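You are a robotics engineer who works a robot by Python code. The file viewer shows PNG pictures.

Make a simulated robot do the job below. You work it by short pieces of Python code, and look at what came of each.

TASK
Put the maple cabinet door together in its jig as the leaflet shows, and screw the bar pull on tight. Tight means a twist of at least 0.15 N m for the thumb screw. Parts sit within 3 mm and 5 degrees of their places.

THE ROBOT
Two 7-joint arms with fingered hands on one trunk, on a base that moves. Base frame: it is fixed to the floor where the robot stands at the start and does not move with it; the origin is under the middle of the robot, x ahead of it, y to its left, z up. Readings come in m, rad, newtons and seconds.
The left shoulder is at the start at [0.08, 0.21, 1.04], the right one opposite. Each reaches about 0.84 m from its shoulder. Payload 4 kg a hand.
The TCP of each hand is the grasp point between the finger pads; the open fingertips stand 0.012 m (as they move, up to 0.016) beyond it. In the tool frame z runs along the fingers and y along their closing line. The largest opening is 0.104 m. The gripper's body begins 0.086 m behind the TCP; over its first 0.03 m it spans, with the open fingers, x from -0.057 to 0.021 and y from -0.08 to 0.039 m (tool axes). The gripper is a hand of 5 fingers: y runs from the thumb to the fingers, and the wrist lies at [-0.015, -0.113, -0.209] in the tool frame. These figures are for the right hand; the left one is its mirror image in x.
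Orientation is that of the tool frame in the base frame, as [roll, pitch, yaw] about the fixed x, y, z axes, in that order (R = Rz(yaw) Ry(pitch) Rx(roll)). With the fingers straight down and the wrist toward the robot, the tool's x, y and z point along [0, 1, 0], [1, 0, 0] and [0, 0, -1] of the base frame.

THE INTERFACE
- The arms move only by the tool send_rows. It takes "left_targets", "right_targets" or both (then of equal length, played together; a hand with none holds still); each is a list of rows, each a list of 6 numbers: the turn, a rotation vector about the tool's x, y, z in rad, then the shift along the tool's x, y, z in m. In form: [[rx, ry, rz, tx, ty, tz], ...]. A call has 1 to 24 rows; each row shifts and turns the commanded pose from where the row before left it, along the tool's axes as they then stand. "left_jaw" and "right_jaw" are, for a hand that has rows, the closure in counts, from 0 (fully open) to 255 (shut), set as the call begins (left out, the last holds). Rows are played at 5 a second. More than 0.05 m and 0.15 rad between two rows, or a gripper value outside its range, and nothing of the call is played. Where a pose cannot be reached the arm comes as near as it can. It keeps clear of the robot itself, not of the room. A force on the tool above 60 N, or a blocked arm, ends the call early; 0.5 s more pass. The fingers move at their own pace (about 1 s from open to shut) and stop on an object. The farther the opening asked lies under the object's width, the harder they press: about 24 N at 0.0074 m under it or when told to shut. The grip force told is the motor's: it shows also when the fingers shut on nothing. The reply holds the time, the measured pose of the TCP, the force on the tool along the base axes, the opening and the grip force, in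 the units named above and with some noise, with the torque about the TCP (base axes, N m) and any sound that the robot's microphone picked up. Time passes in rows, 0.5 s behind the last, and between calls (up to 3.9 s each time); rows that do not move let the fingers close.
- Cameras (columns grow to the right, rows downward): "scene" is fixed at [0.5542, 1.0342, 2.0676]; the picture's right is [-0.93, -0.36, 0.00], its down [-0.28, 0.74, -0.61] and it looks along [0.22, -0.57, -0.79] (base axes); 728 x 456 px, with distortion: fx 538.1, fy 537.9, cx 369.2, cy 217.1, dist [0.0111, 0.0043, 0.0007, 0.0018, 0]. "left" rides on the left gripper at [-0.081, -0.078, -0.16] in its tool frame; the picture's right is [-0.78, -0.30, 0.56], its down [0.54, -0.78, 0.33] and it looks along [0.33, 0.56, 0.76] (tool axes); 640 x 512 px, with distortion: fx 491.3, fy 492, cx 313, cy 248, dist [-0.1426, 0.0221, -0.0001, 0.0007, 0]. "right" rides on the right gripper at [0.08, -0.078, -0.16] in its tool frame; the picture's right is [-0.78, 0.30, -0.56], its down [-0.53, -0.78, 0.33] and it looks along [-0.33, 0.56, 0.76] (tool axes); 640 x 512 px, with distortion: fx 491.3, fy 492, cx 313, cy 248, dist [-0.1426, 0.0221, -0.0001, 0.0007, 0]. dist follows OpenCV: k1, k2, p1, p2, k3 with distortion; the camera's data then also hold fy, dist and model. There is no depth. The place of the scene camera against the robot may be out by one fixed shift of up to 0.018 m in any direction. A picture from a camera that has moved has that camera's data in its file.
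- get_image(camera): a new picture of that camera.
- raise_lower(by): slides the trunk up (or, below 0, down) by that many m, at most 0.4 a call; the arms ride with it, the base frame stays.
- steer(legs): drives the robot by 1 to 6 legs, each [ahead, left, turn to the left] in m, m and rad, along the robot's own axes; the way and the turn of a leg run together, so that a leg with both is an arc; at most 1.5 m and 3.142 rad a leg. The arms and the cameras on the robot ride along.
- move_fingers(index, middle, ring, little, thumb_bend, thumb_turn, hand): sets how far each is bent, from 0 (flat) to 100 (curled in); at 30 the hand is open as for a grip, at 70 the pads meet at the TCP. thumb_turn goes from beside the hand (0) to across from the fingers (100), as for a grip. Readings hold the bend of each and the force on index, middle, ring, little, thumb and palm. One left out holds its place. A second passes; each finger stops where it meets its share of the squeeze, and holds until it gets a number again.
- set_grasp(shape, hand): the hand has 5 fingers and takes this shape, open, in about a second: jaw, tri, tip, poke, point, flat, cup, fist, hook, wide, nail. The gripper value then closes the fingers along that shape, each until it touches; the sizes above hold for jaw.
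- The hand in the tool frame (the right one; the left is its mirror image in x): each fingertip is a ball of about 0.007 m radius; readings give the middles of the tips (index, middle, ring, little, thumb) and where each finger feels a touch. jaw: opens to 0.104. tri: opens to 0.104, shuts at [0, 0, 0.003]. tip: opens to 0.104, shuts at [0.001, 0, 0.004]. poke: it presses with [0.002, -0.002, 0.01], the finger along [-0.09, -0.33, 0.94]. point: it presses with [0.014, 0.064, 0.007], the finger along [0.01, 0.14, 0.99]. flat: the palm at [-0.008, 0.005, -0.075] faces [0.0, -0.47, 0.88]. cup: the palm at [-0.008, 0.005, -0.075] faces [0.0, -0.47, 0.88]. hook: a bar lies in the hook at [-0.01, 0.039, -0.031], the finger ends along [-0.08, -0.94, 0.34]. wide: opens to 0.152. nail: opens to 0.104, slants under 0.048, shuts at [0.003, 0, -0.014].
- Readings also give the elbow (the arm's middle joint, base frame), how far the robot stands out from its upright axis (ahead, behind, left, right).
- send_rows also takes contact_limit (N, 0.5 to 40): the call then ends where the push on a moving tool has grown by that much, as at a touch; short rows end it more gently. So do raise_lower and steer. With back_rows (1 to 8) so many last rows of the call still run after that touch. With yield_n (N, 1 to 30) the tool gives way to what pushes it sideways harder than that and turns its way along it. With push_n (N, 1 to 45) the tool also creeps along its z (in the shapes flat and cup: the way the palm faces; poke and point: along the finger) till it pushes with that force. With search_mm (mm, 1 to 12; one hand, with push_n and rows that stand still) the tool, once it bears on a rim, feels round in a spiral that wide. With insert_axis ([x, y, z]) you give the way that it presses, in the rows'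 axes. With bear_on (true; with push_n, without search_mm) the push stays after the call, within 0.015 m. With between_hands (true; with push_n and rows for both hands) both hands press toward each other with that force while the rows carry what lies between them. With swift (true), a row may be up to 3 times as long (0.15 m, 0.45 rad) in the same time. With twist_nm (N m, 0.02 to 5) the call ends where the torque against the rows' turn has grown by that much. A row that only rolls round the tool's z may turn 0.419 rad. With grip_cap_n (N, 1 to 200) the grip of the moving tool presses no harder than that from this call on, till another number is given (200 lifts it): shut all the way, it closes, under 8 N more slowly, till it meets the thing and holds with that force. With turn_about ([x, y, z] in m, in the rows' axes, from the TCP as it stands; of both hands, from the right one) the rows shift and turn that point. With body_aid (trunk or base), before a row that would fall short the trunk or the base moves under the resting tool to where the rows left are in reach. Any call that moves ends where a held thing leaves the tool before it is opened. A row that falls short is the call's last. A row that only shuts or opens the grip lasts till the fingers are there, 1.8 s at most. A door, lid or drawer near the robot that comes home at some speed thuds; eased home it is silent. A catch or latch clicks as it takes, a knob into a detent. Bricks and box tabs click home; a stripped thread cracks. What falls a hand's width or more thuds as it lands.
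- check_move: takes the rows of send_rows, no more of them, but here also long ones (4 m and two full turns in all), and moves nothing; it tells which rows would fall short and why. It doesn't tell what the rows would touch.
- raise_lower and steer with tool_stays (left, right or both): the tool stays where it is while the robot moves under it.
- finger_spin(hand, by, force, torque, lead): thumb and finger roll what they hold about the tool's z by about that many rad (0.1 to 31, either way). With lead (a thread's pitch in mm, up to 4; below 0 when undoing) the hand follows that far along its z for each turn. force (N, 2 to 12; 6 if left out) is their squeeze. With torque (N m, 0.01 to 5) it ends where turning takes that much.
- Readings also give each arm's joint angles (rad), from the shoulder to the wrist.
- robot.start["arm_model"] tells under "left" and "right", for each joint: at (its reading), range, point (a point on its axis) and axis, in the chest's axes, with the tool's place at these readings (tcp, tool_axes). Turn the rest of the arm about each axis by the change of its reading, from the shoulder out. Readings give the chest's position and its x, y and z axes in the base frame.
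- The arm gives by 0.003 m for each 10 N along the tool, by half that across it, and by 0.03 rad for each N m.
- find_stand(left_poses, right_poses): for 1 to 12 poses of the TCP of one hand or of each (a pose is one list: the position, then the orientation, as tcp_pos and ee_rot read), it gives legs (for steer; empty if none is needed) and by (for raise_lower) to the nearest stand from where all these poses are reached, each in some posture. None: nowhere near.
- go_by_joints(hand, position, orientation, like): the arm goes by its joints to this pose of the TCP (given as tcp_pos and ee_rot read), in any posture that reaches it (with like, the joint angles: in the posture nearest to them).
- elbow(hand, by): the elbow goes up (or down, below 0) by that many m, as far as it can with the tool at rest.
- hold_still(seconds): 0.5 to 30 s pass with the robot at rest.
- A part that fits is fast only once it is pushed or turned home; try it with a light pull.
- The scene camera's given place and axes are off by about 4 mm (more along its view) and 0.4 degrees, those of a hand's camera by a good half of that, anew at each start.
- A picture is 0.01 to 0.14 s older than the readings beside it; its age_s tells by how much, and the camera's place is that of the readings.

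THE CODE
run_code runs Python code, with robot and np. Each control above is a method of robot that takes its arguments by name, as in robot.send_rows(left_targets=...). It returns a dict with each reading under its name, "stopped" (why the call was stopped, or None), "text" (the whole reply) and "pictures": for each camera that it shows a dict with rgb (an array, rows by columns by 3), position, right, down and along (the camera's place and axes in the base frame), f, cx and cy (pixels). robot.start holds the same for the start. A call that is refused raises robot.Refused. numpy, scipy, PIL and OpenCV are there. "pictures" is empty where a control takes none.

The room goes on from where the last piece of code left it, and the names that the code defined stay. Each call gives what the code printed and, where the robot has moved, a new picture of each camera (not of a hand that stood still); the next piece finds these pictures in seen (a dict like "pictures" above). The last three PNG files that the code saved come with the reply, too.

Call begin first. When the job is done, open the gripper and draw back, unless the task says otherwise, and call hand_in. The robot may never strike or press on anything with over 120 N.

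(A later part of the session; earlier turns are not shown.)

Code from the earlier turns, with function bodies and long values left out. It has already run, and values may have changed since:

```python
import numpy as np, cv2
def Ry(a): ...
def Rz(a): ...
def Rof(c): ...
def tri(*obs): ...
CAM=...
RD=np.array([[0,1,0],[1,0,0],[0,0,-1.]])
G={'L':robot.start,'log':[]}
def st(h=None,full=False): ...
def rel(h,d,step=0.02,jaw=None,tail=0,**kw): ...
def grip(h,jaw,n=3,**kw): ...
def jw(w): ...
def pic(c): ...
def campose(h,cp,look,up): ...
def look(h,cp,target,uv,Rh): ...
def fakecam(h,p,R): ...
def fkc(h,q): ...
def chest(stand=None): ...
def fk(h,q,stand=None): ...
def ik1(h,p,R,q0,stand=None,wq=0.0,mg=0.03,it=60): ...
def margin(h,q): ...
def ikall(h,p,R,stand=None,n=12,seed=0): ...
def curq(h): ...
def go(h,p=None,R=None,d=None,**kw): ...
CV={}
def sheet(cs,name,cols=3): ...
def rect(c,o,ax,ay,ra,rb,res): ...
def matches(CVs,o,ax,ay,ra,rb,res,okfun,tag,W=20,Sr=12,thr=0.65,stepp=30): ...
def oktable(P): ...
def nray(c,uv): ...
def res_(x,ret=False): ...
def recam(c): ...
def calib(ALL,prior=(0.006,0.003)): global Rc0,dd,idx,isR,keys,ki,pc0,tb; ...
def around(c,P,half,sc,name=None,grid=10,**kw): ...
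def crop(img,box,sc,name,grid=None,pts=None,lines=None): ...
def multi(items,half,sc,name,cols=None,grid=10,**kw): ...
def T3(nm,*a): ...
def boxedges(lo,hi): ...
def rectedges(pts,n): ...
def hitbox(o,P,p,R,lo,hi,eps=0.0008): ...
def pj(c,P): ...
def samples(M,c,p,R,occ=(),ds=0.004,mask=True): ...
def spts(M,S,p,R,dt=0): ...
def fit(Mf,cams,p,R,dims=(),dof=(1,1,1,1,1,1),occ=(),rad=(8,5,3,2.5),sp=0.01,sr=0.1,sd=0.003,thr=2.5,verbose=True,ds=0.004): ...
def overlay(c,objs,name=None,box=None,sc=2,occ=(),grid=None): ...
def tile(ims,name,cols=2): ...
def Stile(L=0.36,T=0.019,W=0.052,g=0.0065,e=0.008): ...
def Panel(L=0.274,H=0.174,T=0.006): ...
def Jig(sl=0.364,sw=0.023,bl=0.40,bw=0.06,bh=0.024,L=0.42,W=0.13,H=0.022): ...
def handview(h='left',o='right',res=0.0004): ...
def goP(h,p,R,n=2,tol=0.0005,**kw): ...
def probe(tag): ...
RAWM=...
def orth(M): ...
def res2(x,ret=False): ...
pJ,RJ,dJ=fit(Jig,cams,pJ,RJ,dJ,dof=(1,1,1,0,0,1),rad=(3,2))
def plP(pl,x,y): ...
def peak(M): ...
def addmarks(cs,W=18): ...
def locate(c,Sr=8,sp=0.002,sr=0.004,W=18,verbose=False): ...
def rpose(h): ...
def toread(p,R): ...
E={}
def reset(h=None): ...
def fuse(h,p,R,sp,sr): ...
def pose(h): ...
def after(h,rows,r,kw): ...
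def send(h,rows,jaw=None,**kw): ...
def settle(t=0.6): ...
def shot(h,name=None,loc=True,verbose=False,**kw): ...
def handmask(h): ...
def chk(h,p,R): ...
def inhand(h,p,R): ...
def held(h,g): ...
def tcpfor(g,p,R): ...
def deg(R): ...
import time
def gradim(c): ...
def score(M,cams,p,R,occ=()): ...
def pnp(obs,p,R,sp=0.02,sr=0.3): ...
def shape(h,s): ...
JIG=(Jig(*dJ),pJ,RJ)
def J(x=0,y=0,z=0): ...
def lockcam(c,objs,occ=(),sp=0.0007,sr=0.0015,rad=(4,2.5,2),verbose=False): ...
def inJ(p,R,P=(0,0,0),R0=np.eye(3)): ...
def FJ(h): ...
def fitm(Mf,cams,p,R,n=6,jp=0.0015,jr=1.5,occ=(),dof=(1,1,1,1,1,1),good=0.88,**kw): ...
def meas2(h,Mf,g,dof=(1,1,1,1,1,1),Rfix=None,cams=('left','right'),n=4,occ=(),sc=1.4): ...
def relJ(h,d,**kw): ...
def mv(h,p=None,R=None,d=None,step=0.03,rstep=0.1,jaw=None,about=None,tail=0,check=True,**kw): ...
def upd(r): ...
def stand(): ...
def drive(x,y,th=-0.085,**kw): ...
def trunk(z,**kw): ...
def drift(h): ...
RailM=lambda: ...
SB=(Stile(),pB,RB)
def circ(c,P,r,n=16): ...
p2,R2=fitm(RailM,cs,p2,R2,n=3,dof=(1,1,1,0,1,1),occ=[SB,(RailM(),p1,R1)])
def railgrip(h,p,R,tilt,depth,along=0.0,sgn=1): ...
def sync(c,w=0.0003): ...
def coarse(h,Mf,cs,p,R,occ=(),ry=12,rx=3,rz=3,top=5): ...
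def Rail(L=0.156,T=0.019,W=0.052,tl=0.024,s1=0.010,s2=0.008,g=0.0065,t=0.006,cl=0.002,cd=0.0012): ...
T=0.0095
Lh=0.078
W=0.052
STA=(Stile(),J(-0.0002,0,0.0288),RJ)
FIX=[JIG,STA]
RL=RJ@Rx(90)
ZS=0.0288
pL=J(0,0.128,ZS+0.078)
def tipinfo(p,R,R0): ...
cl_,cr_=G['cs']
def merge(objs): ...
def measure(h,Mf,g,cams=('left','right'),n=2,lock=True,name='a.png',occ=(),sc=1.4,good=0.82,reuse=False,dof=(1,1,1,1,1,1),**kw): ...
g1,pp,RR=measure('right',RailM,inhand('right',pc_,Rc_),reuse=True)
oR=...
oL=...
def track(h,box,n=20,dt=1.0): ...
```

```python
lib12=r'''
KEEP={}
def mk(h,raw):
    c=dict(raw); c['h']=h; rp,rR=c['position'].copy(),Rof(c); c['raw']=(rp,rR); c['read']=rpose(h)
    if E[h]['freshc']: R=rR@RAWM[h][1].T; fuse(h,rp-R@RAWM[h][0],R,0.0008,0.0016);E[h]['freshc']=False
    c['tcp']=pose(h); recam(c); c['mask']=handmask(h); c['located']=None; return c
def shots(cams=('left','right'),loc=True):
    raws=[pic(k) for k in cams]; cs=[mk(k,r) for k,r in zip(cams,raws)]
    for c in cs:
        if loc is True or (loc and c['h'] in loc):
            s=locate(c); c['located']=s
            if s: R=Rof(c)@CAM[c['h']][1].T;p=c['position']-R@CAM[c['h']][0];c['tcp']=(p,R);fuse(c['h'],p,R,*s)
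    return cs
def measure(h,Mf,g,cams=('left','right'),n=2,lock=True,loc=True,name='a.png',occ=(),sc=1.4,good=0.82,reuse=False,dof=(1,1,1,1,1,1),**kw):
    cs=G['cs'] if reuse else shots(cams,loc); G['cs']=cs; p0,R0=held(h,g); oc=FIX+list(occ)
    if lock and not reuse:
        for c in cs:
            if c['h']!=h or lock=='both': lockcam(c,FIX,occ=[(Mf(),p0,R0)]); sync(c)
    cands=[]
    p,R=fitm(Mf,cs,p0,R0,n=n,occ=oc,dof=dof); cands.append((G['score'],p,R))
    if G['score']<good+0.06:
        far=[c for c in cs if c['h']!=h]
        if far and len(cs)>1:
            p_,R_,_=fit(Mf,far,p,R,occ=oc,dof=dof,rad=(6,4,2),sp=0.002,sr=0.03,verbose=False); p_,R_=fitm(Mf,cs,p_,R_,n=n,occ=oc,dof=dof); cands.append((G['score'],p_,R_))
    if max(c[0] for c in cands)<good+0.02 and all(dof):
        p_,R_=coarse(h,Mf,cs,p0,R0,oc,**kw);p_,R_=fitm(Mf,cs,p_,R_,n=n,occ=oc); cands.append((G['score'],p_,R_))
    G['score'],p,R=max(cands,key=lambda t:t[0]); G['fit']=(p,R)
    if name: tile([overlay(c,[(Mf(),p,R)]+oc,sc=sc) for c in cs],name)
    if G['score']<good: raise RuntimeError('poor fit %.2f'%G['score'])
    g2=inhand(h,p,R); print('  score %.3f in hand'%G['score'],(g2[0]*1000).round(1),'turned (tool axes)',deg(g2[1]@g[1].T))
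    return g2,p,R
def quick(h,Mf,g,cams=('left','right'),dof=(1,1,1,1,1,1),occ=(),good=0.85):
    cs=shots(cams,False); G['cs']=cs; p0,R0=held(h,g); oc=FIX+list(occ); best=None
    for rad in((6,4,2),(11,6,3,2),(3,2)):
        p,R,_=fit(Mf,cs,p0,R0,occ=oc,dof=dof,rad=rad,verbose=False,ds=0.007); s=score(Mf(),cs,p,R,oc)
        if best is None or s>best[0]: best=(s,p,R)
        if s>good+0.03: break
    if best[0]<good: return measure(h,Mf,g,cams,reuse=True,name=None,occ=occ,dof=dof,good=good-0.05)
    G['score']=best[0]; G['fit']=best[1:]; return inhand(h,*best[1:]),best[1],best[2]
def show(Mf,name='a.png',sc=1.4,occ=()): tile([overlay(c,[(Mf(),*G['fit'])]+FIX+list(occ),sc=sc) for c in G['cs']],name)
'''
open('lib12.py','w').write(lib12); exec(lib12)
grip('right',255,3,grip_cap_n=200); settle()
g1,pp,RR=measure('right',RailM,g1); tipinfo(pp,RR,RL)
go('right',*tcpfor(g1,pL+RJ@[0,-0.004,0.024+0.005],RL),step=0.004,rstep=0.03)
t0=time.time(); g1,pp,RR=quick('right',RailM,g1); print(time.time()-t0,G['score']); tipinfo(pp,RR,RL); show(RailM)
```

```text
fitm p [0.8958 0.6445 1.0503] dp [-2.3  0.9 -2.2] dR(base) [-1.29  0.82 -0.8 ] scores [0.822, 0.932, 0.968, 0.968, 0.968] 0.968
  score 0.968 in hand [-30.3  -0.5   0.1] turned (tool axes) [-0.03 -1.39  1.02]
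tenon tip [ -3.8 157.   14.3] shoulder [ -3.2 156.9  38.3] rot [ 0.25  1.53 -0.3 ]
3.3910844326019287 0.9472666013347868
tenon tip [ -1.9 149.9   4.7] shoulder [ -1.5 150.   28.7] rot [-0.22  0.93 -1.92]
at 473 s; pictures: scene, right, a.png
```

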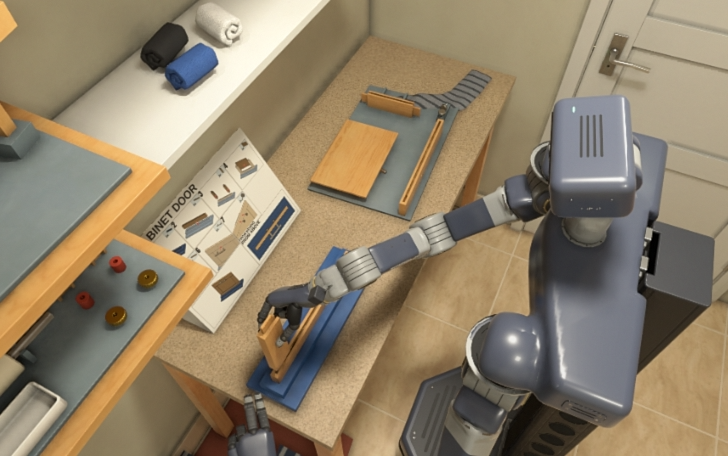

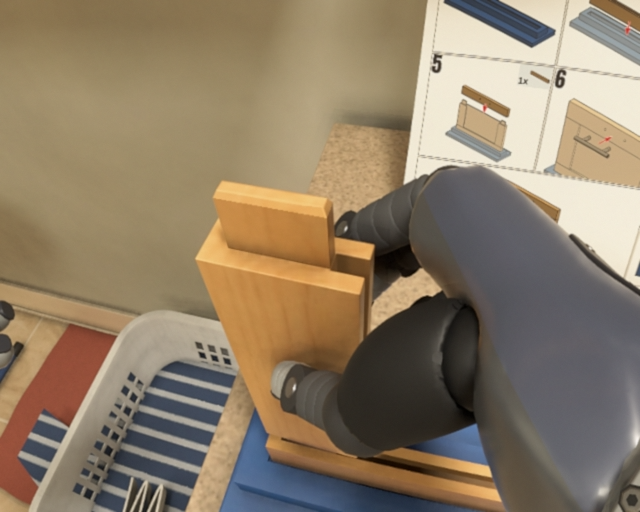

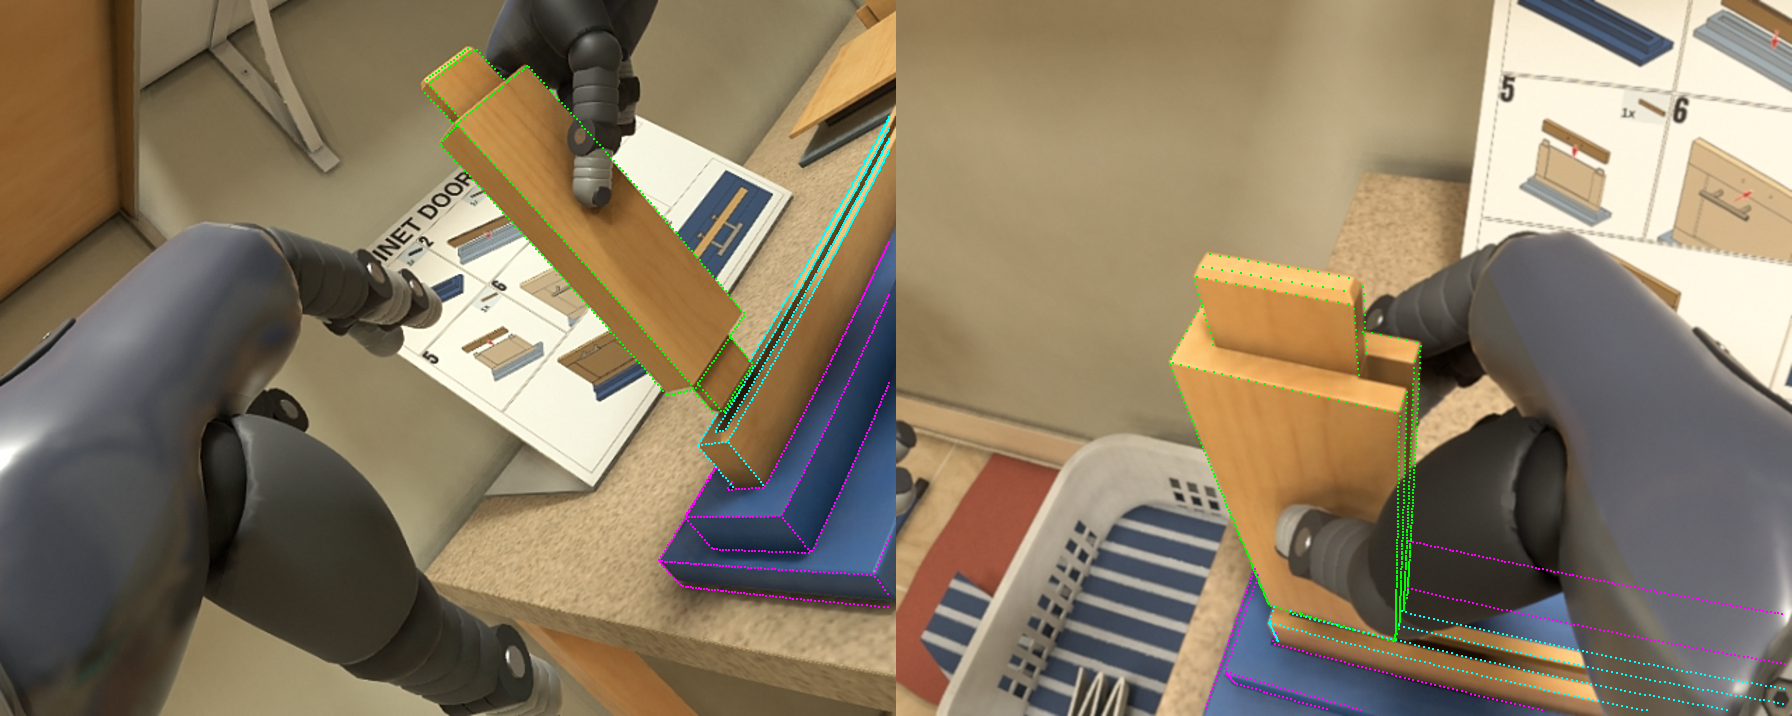

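```python
def tip(p,R): return RJ.T@(p+R@np.array([0,-0.102,-0.027])-pJ)-[0,0,ZS]
def enter(h,g,ptar,R0,sy,tries=5):
    for k in range(tries):
        g,pp,RR=quick(h,RailM,g); t=tip(pp,RR); print(k,'before',(t*1000).round(1),inJ(pp,RR,R0=RJ.T@R0)[1])
        if t[2]<-0.0035: return g,True
        mv(h,*tcpfor(g,ptar+RJ@[-0.0002,-sy*0.003,0.024+0.0012],R0),step=0.004,rstep=0.03,check=False)
        r=relJ(h,[0,0,-0.008],step=0.002,contact_limit=3); print('   ',FJ(h))
    g,pp,RR=quick(h,RailM,g); t=tip(pp,RR); print('end',(t*1000).round(1)); return g,t[2]<-0.0035
g1,ok=enter('right',g1,pL,RL,1,3); print(ok); show(RailM)
```

```text
0 before [ -1.5 149.9   4.7] [-0.19  0.73 -1.7 ]
    (array([-1.1,  0.2, -1.1]), array([ 0.02, -0.02, -0.02]))
1 before [  0.  152.6  -6.9] [0.03 0.11 0.3 ]
True
at 478 s; pictures: scene, right, a.png
```

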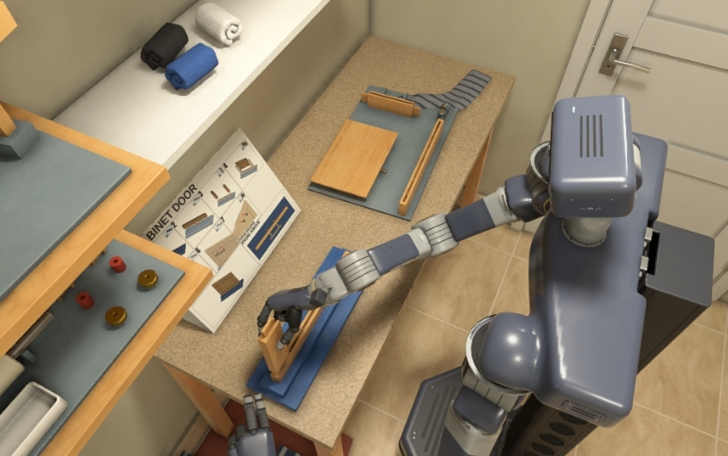

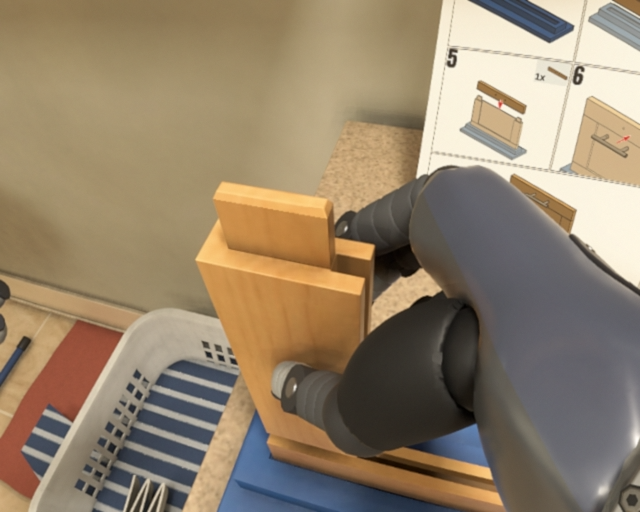

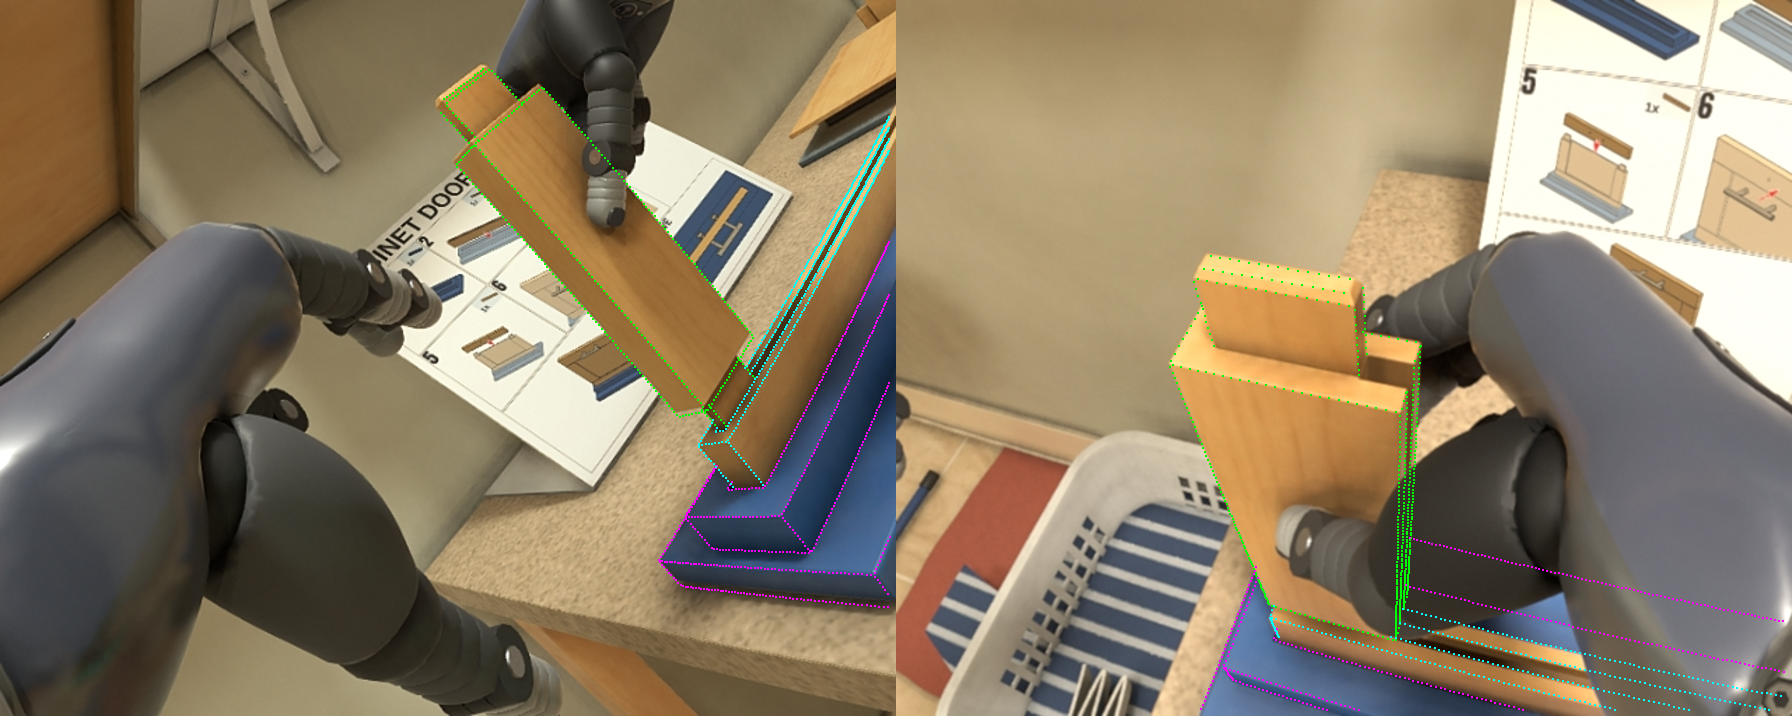

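```python
relJ('right',[0,0.0032,0],step=0.001); settle(); print(FJ('right'))
r=relJ('right',[0,0,-0.018],step=0.0015,contact_limit=5); settle(); print(FJ('right'))
g1,pp,RR=quick('right',RailM,g1); tipinfo(pp,RR,RL); show(RailM)
```

```text
(array([ 0.1, -0.4, -0.8]), array([-0.03,  0.03,  0.  ]))
(array([ 0.3, -0.2, -1. ]), array([ 0.03,  0.02, -0.03]))
tenon tip [  0.2 154.7 -24. ] shoulder [ -0.1 154.6   0. ] rot [ 0.45 -0.77  0.82]
at 485 s; pictures: scene, right, a.png
```

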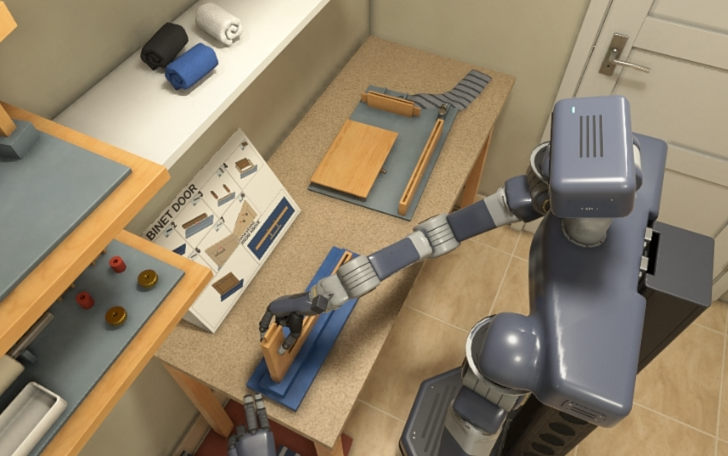

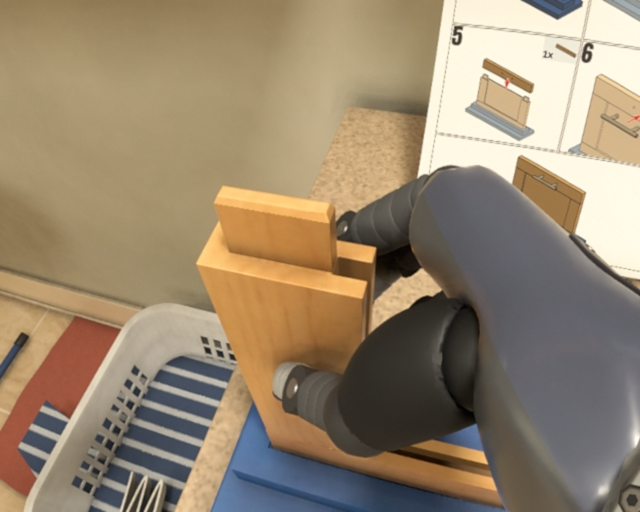

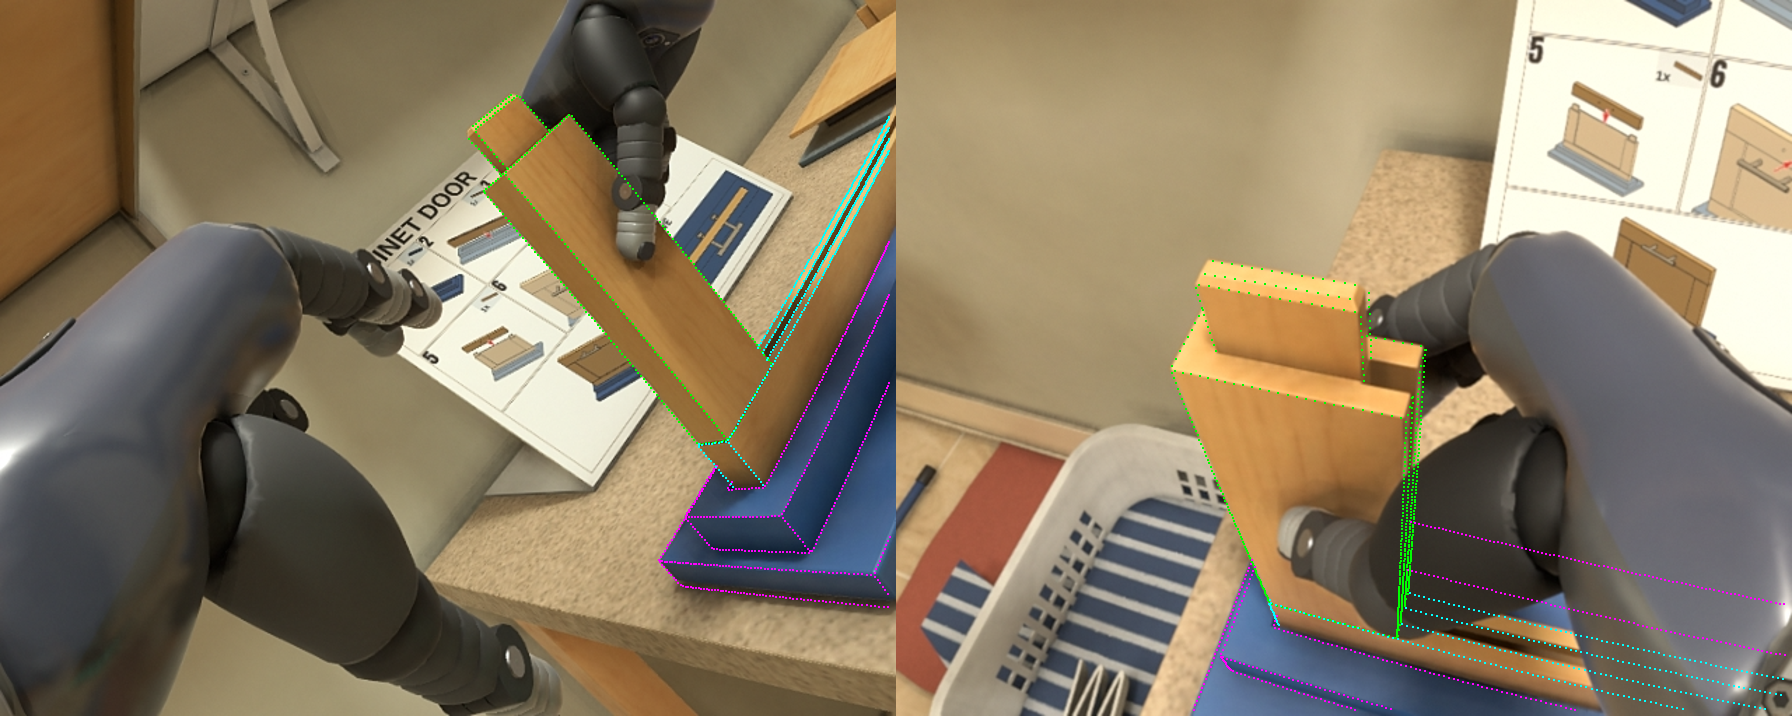

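```python
r=relJ('right',[0,0,-0.006],step=0.001,contact_limit=8); settle(); print(FJ('right'))
relJ('right',[0,0,0.002]); grip('right',jw(0.04),5); settle(); print(FJ('right'))
relJ('right',[0,-0.05,0.02],step=0.012); relJ('right',[0,-0.08,0.05]); settle()
cs=shots()
for c in cs: lockcam(c,FIX,occ=[(RailM(),pL,RL)])
pRL,RRL=fitm(RailM,cs,pL,RL,n=2,occ=FIX); tipinfo(pRL,RRL,RL)
tile([overlay(c,[(RailM(),pRL,RRL)]+FIX,sc=1.4) for c in cs],'a.png')
```

```text
(array([-0.1, -1.6,  4.6]), array([-0.06,  0.08,  0.01]))
(array([0. , 0. , 0.5]), array([-0.01, -0.02,  0.02]))
fitm p [0.8971 0.6435 1.0127] dp [0.2 0.6 0.5] dR(base) [-0.24  0.03  0.29] scores [0.933, 0.936, 0.935, 0.936, 0.927] 0.936
tenon tip [  0.  155.2 -23.7] shoulder [  0.  155.3   0.3] rot [-0.24  0.01  0.29]
at 497 s; pictures: scene, right, a.png
```

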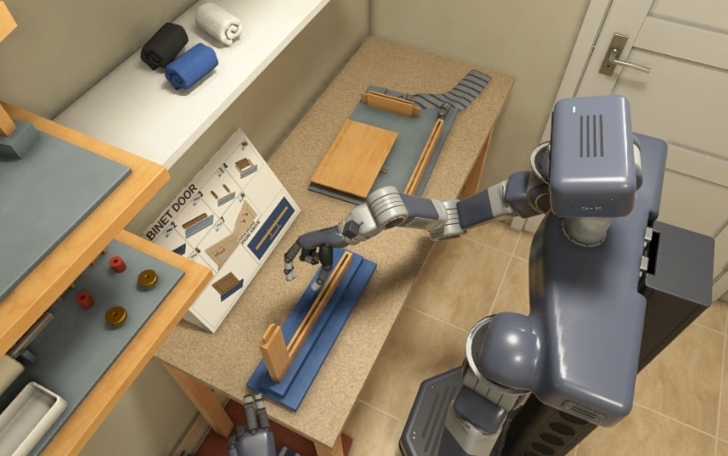

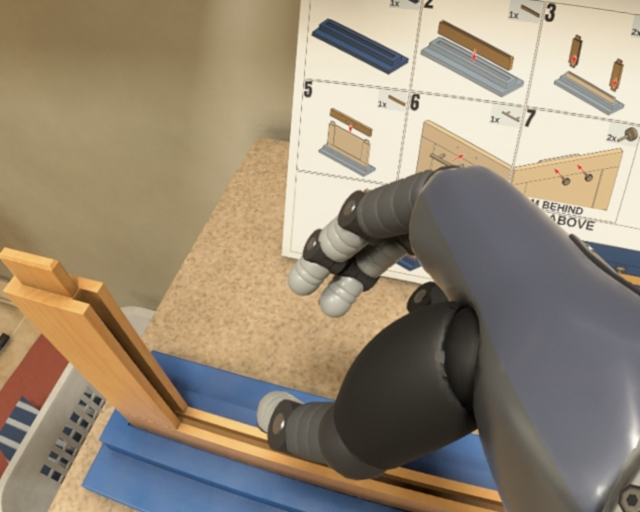

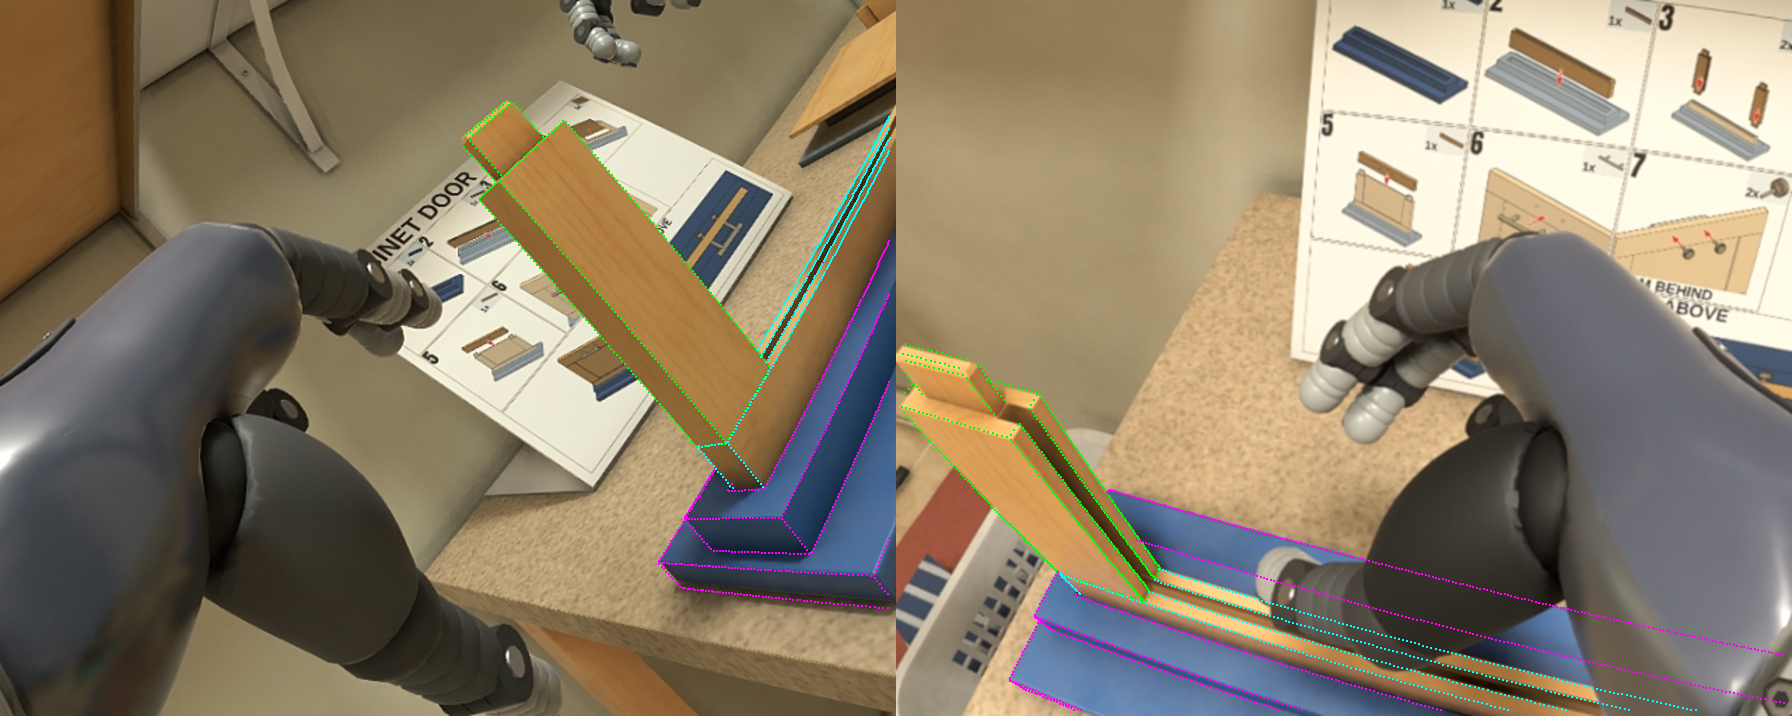

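```python
RLF=(RailM(),pRL,RRL); FIX=[JIG,STA,RLF]
go('left',[0.72,0.80,1.12],Rz(-15)@Ry(-20)@RD)
go('right',[0.74,0.40,1.14],Rz(20)@Ry(-15)@RD)
go('right',[0.70,0.12,1.08],Rz(20)@Ry(-15)@RD); st(full=True)
drive(0.36,0.0,-0.053); st(full=True)
```

```text
Traceback (most recent call last):
  File "code75", line 5, in <module>
    go('right',[0.70,0.12,1.08],Rz(20)@Ry(-15)@RD); st(full=True)
    ~~^^^^^^^^^^^^^^^^^^^^^^^^^^^^^^^^^^^^^^^^^^^^
RuntimeError: right hand would fall short: row 3, 4, 5, 6, 7, 8, 9, 10 (row 3: the arm would meet the robot's body; short by 0.012 m and 0.0 rad; another posture of the arm reaches the last pose; with body_aid the robot looks for a place from which the rows are in reach)
at 504 s; pictures: scene, right, left
```

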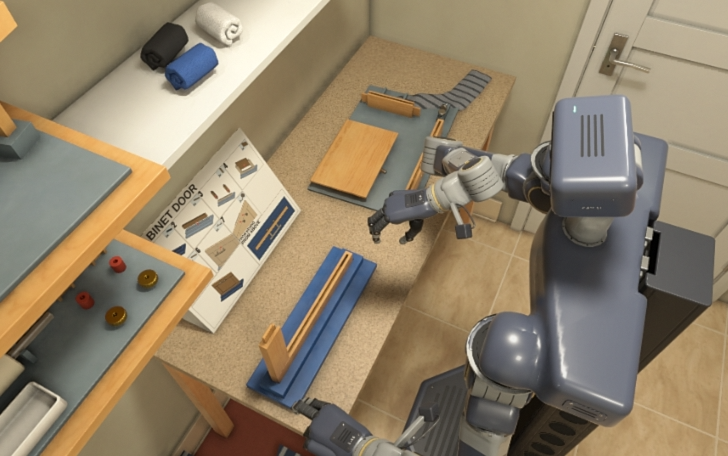

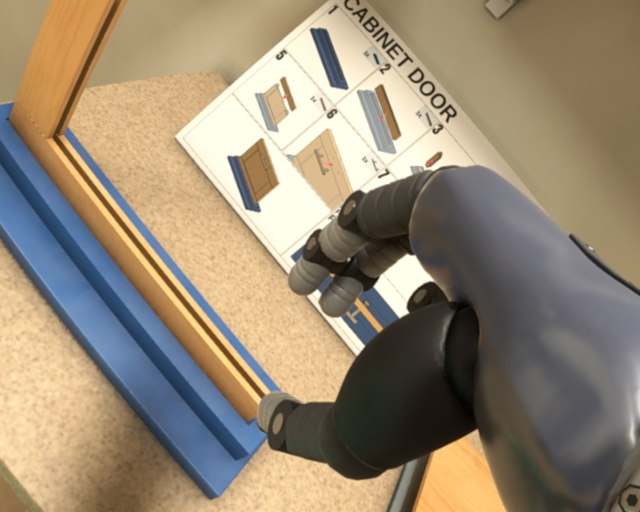

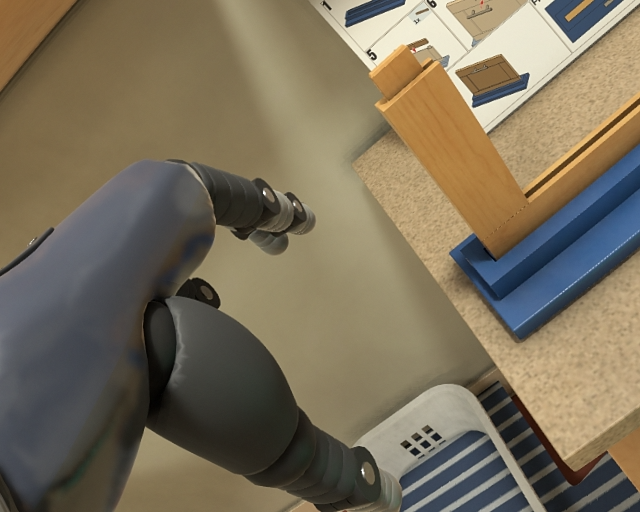

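```python
st(full=True)
for p in ([0.79,0.12,1.10],[0.82,0.12,1.10],[0.84,0.10,1.08]):
    t=chk('right',p,Rz(10)@Ry(-15)@RD); print(p,t)
    if t.startswith('every'): go('right',p,Rz(10)@Ry(-15)@RD); break
st('right',True)
```

```text
left p [0.7187 0.8005 1.1197] z [ 0.332 -0.088 -0.939] y [ 0.907 -0.246  0.343] F [-0.9, -0.6, 0.1] T [-0.06, -0.01, 0.0] open 0.0975 g 0.2 ff [0.0, 0.0, 0.0, 0.0, 0.0, 0.0]
   q [1.709, 0.674, -0.471, 2.22, 1.456, -1.834, -0.312] elbow [0.4481, 0.8152, 0.9959] bend [30.0, 30.0, 95.0, 96.0, 34.0, 97.0] 
   tips [[-0.0095, 0.0582, 0.0031], [0.0087, 0.0594, 0.0039], [0.0258, -0.0067, -0.0559], [0.0373, -0.009, -0.0619], [-0.0001, -0.0589, 0.0019]] 
right p [0.7415 0.4    1.1399] z [ 0.242  0.089 -0.966] y [0.908 0.33  0.258] F [-0.1, 0.0, 0.4] T [0.03, -0.04, -0.01] open 0.0394 g 0.2 ff [0.0, 0.1, 0.0, 0.1, 0.1, 0.1]
   q [0.278, 1.218, -0.956, 2.37, 0.703, -2.012, 1.04] elbow [0.7049, 0.1196, 1.1261] bend [54.0, 54.0, 95.0, 96.0, 55.0, 100.0] 
   tips [[0.0081, 0.028, 0.0039], [-0.0091, 0.0274, 0.0041], [-0.0243, -0.0076, -0.0546], [-0.0358, -0.0077, -0.0616], [0.0001, -0.0273, 0.0026]] 
base [0.3789, 0.4392, -0.053] chest [0.3833, 0.4415, 1.244] t 504.4
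[0.79, 0.12, 1.1] every row is in reach
right p [0.7888 0.1185 1.0994] z [ 0.255  0.048 -0.966] y [0.951 0.167 0.259] F [0.5, 0.0, -0.8] T [-0.01, -0.02, 0.03] open 0.0394 g 0.0 ff [0.0, 0.0, 0.0, 0.0, 0.1, 0.0]
   q [1.482, 0.915, -0.967, 2.204, 1.129, -1.475, 0.098] elbow [0.4405, -0.005, 1.0505] bend [54.0, 54.0, 95.0, 96.0, 55.0, 100.0] 
   tips [[0.0081, 0.028, 0.0039], [-0.0091, 0.0274, 0.0041], [-0.0243, -0.0076, -0.0546], [-0.0358, -0.0077, -0.0616], [0.0001, -0.0273, 0.0026]] 
base [0.3789, 0.4392, -0.053] chest [0.3816, 0.4394, 1.2421] t 510.1
at 510 s; pictures: scene, right
```

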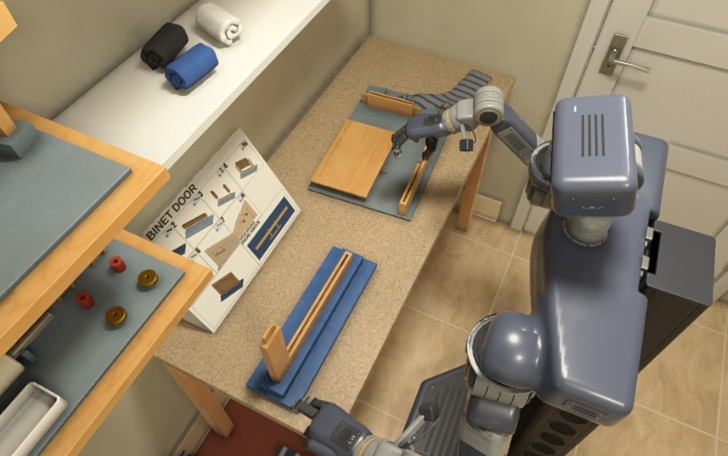

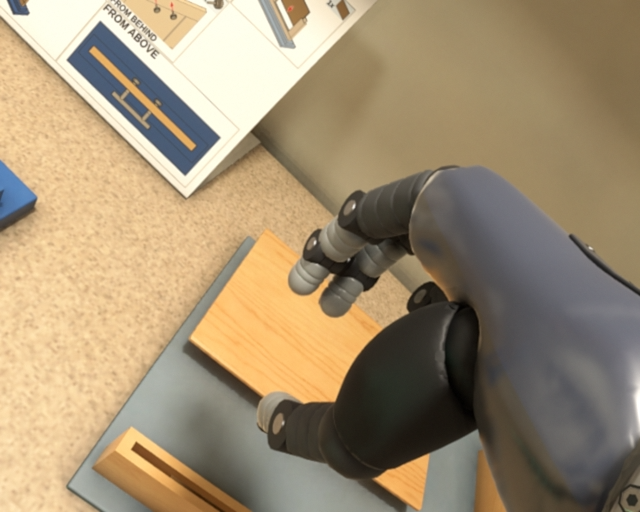

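```python
drive(0.37,0.02,-0.053)
p,R=look('right',[0.72,-0.37,1.24],[0.95,-0.26,0.92],(150,230),Rz(10)@Ry(-15)@RD); print(p,R[:,2],R[:,1],p+R@[-0.015,-0.113,-0.209],chk('right',p,R))
q,e=ik1('right',p,R,curq('right')); print(q,e,fk('right',q)[2][3])
go('right',p,R); st('right',True)
pt,Rt=railgrip('left',p2,R2,45,0.023,along=0.02,sgn=-1); print(pt,Rt)
print(chk('left',[0.82,0.0,1.08],Rt))
```

```text
stand [ 0.3742  0.0145 -0.048 ] [0.3743, 0.0194, 1.2414]
[ 0.8383 -0.3915  1.0841] [ 0.1271  0.2142 -0.9685] [0.9446 0.2719 0.1841] [ 0.7095 -0.4811  1.2632] every row is in reach
[ 1.3559  1.0689 -0.8899  1.5841  1.4405 -1.4498 -0.3089] 1.4266919289122965e-09 [ 0.4682 -0.4507  1.086 ]
right p [ 0.8384 -0.3925  1.0832] z [ 0.126  0.214 -0.969] y [0.945 0.271 0.183] F [-0.1, 0.0, -0.2] T [-0.02, 0.0, -0.02] open 0.0394 g 0.1 ff [0.0, 0.1, 0.0, 0.0, 0.0, 0.0]
   q [1.354, 1.054, -0.873, 1.588, 1.431, -1.463, -0.314] elbow [0.4702, -0.4504, 1.0842] bend [54.0, 54.0, 95.0, 96.0, 55.0, 100.0] 
   tips [[0.0081, 0.028, 0.0039], [-0.0091, 0.0274, 0.0041], [-0.0243, -0.0076, -0.0546], [-0.0358, -0.0077, -0.0616], [0.0001, -0.0273, 0.0026]] 
base [0.3742, 0.0145, -0.048] chest [0.3745, 0.0191, 1.2418] t 518.1
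[ 0.9439 -0.2672  0.902 ] [[ 0.707  -0.0283  0.7067]
 [-0.0141 -0.9996 -0.026 ]
 [ 0.7071  0.0084 -0.7071]]
every row is in reach
at 518 s; pictures: scene, right, left
```

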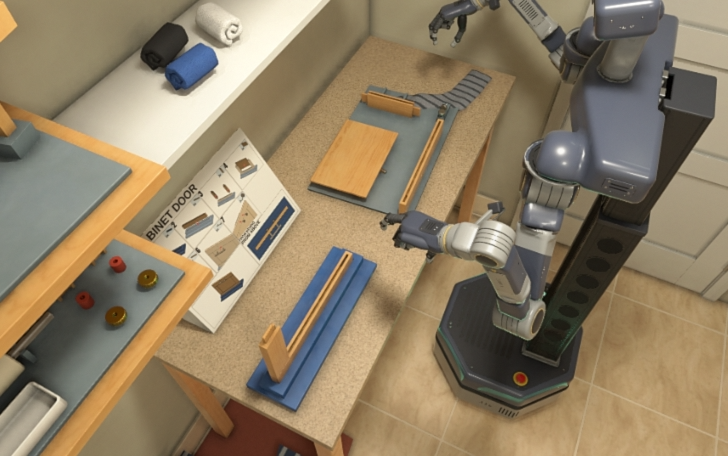

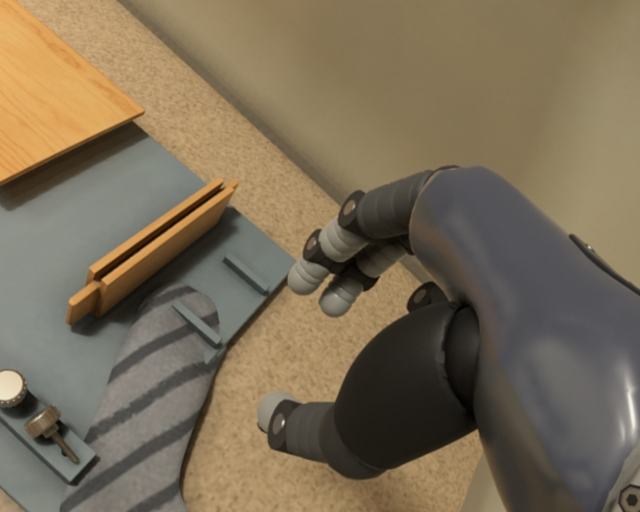

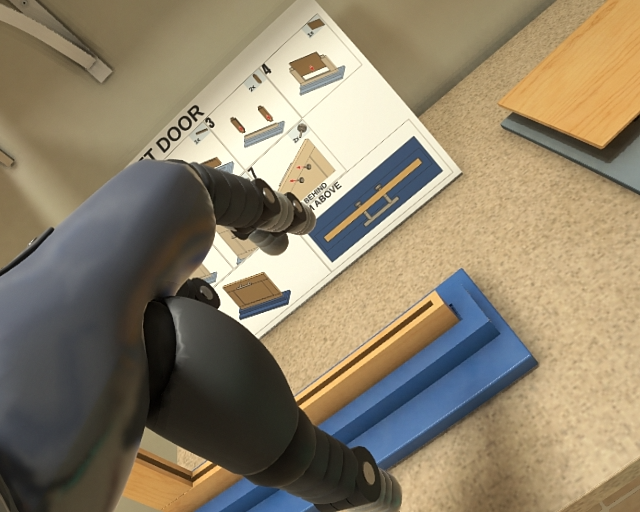

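```python
grip('left',jw(0.03),4)
go('left',[0.82,0.0,1.08],Rt)
pt,Rt=railgrip('left',p2,R2,45,0.022,along=0.02,sgn=-1)
go('left',pt+[-0.03,0,0.07],Rt)
cs=shots(); p2,R2=fitm(RailM,cs,p2,R2,n=2,dof=(1,1,1,0,1,1))
pt,Rt=railgrip('left',p2,R2,45,0.022,along=0.02,sgn=-1)
go('left',pt+[-0.02,0,0.04],Rt); st('left',True)
cs=shots(); tile([overlay(c,[(RailM(),p2,R2),SB],sc=1.4) for c in cs],'a.png')
print('ridge',tri((CV['R1'],(282,270)),(CV['R8'],(254,185))))
```

```text
fitm p [ 0.9645 -0.2673  0.9246] dp [ 0.6  0.4 -0.4] dR(base) [-0.37  0.01 -0.06] scores [0.827, 0.827, 0.826, 0.828, 0.825] 0.827
left p [ 0.9252 -0.267   0.9434] z [ 0.707 -0.03  -0.707] y [-0.029 -1.     0.013] F [-0.6, -0.2, 0.0] T [-0.01, 0.01, -0.01] open 0.0314 g 0.1 ff [0.1, 0.0, 0.0, 0.0, 0.1, 0.1]
   q [-0.356, 1.035, -1.1, 0.956, 0.387, -0.707, -0.428] elbow [0.7047, 0.1442, 1.0825] bend [59.0, 59.0, 95.0, 96.0, 58.0, 100.0] 
   tips [[-0.0074, 0.0219, 0.0041], [0.0091, 0.0225, 0.0037], [0.0248, -0.0063, -0.0551], [0.0359, -0.0079, -0.0616], [-0.0003, -0.023, 0.0035]] 
base [0.3742, 0.0145, -0.048] chest [0.3746, 0.017, 1.2432] t 531.9
ridge (array([ 0.9374, -0.3104,  0.8845]), array([0.0003, 0.0003]))
at 532 s; pictures: scene, left, a.png
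```

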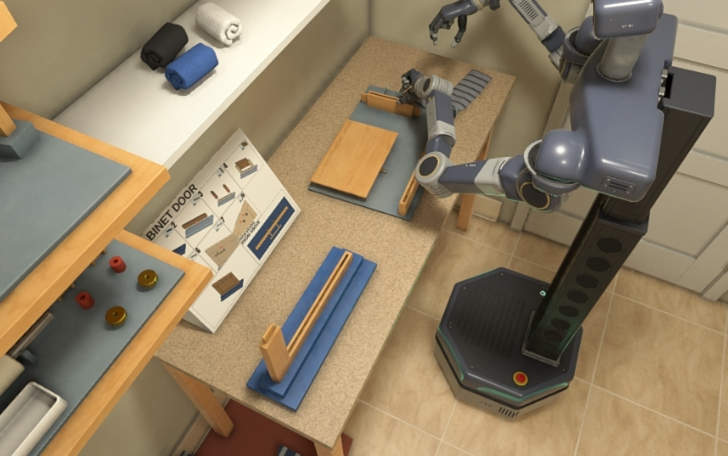

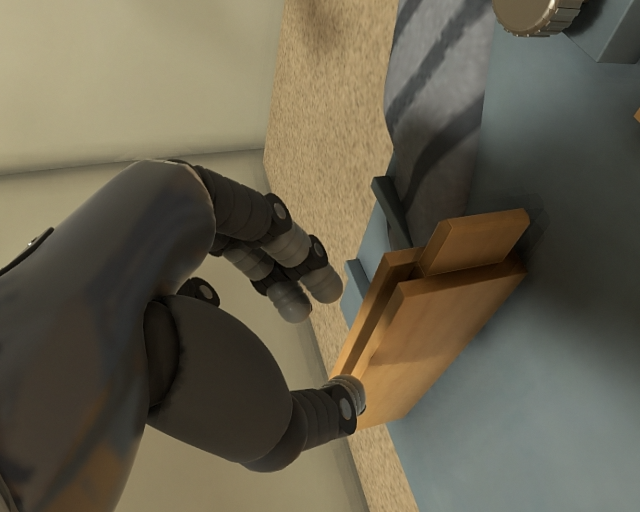

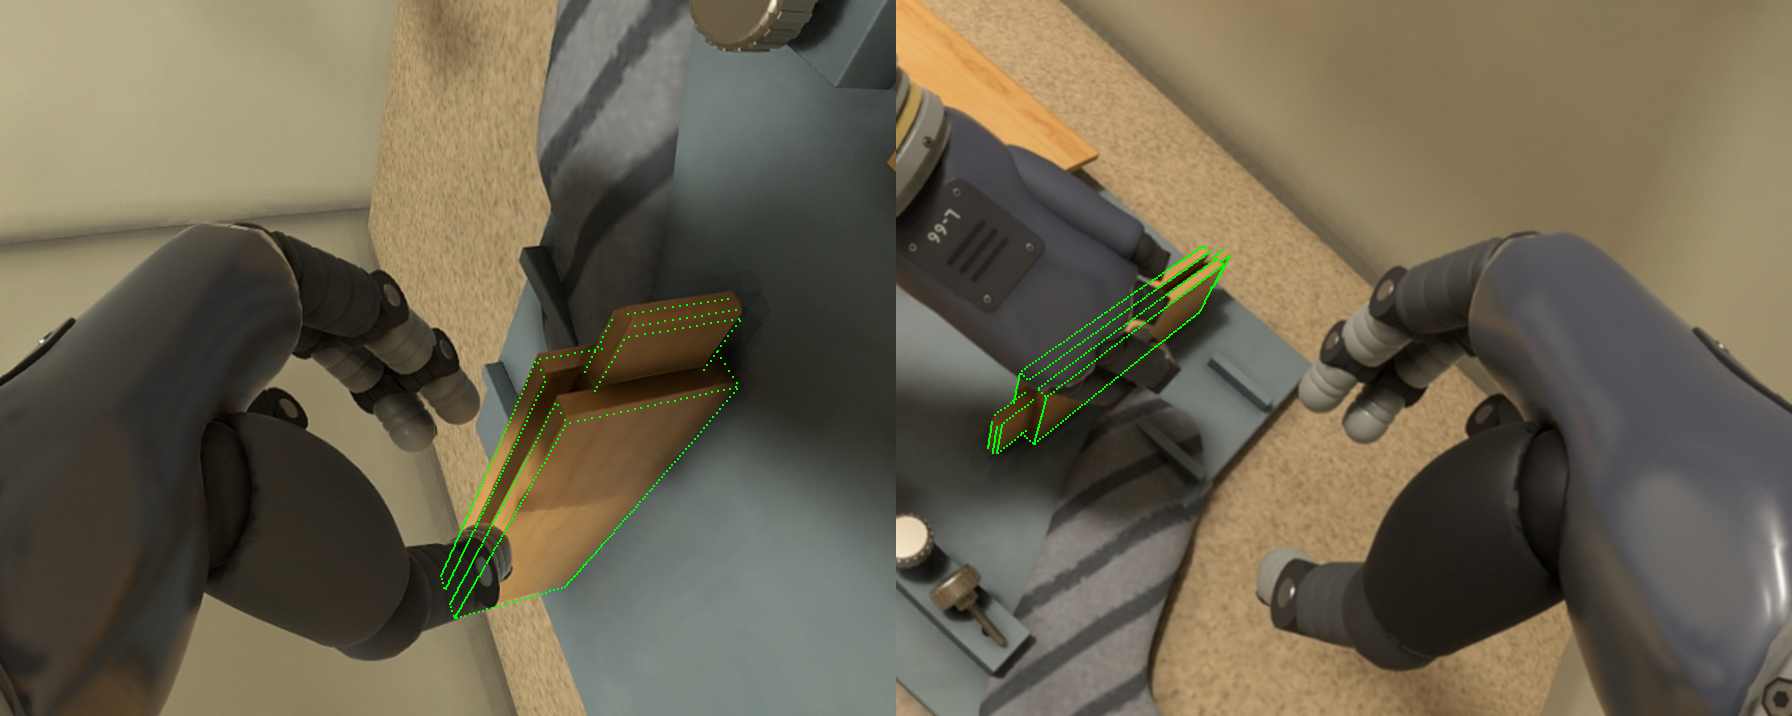

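```python
r=go('left',pt,Rt,step=0.006,contact_limit=4); st('left')
if not r['stopped']:
    grip('left',255,6); settle(); st('left',True)
    g2=inhand('left',p2,R2)
    rel('left',[0,0,0.012],step=0.004); settle()
    track('left',(275,180,365,290),14)
    r=upd(robot.move_fingers(index=72,middle=72,thumb_bend=70,hand='left')); st('left',True)
    track('left',(275,180,365,290),20)
```

```text
left p [ 0.9442 -0.2672  0.9029] z [ 0.707 -0.031 -0.706] y [-0.029 -0.999  0.015] F [-0.6, 0.6, -0.1] T [0.01, 0.02, 0.0] open 0.0314 g 0.0 ff [0.0, 0.0, 0.0, 0.0, 0.0, 0.1]
left p [ 0.9442 -0.2672  0.9029] z [ 0.707 -0.031 -0.706] y [-0.029 -0.999  0.015] F [0.7, 0.6, 0.3] T [0.0, 0.02, -0.01] open 0.0128 g 24.1 ff [10.9, 11.4, 0.0, 0.0, 22.4, 0.0]
   q [-0.393, 1.026, -1.122, 0.791, 0.415, -0.553, -0.445] elbow [0.7003, 0.1355, 1.0815] bend [66.0, 66.0, 100.0, 100.0, 63.0, 100.0] 
   tips [[-0.0079, 0.0135, 0.0042], [0.0092, 0.0137, 0.0039], [0.0242, -0.0044, -0.0648], [0.0369, -0.0062, -0.0715], [0.0003, -0.0156, 0.0017]] 
base [0.3742, 0.0145, -0.048] chest [0.3747, 0.0169, 1.2428] t 537.5
(0.0,-0.0|22.5,23.7) (-0.0,-0.0|22.5,24.2) (0.3,0.8|22.0,24.0) (0.3,0.8|22.1,23.8) (0.3,0.8|22.0,24.2) (0.3,0.8|22.1,23.6) (0.3,0.8|21.9,23.9) (0.3,0.8|21.9,24.1) (0.3,0.8|22.0,24.1) (0.3,0.8|22.0,23.9) (0.3,0.8|22.0,24.0) (0.3,0.8|22.1,24.0) (8.7,4.8|21.7,23.9) (8.0,2.2|22.5,23.9)
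left p [ 0.9447 -0.2672  0.9155] z [ 0.708 -0.031 -0.706] y [-0.029 -0.999  0.015] F [0.8, 0.2, -0.9] T [-0.04, 0.02, -0.01] open 0.0161 g 8.2 ff [3.7, 4.6, 0.0, 0.0, 8.6, 0.0]
   q [-0.384, 1.04, -1.119, 0.819, 0.429, -0.585, -0.456] elbow [0.7006, 0.1365, 1.0835] bend [65.0, 68.0, 100.0, 100.0, 70.0, 100.0] 
   tips [[-0.0064, 0.012, 0.0049], [0.0125, 0.0099, 0.0032], [0.0251, -0.0039, -0.0667], [0.0364, -0.0054, -0.0709], [0.002, -0.0171, 0.0062]] 
base [0.3742, 0.0145, -0.048] chest [0.3748, 0.0169, 1.2428] t 553.9
(-0.0,-0.0|8.6,8.9) (-0.0,-0.0|8.5,8.9) (-0.0,-0.0|8.6,8.2) (-0.0,-0.0|8.6,9.0) (-0.0,-0.0|8.5,8.8) (-0.0,-0.0|8.7,8.6) (-0.0,-0.0|8.6,7.6) (-0.0,-0.0|8.6,8.2) (-0.0,-0.0|8.6,8.8) (-0.0,-0.0|8.6,9.0) (-0.0,-0.0|8.6,8.8) (-0.0,-0.0|8.7,8.3) (-0.0,-0.0|8.6,8.5) (-0.0,-0.0|8.6,8.8) (-0.0,-0.0|8.7,8.1) (-0.0,-0.0|8.7,8.3) (-0.0,-0.0|8.5,8.2) (-0.0,-0.0|8.6,8.1) (-0.0,-0.0|8.7,8.6) (-0.0,-0.0|8.6,8.9)
at 574 s; pictures: scene, left
```

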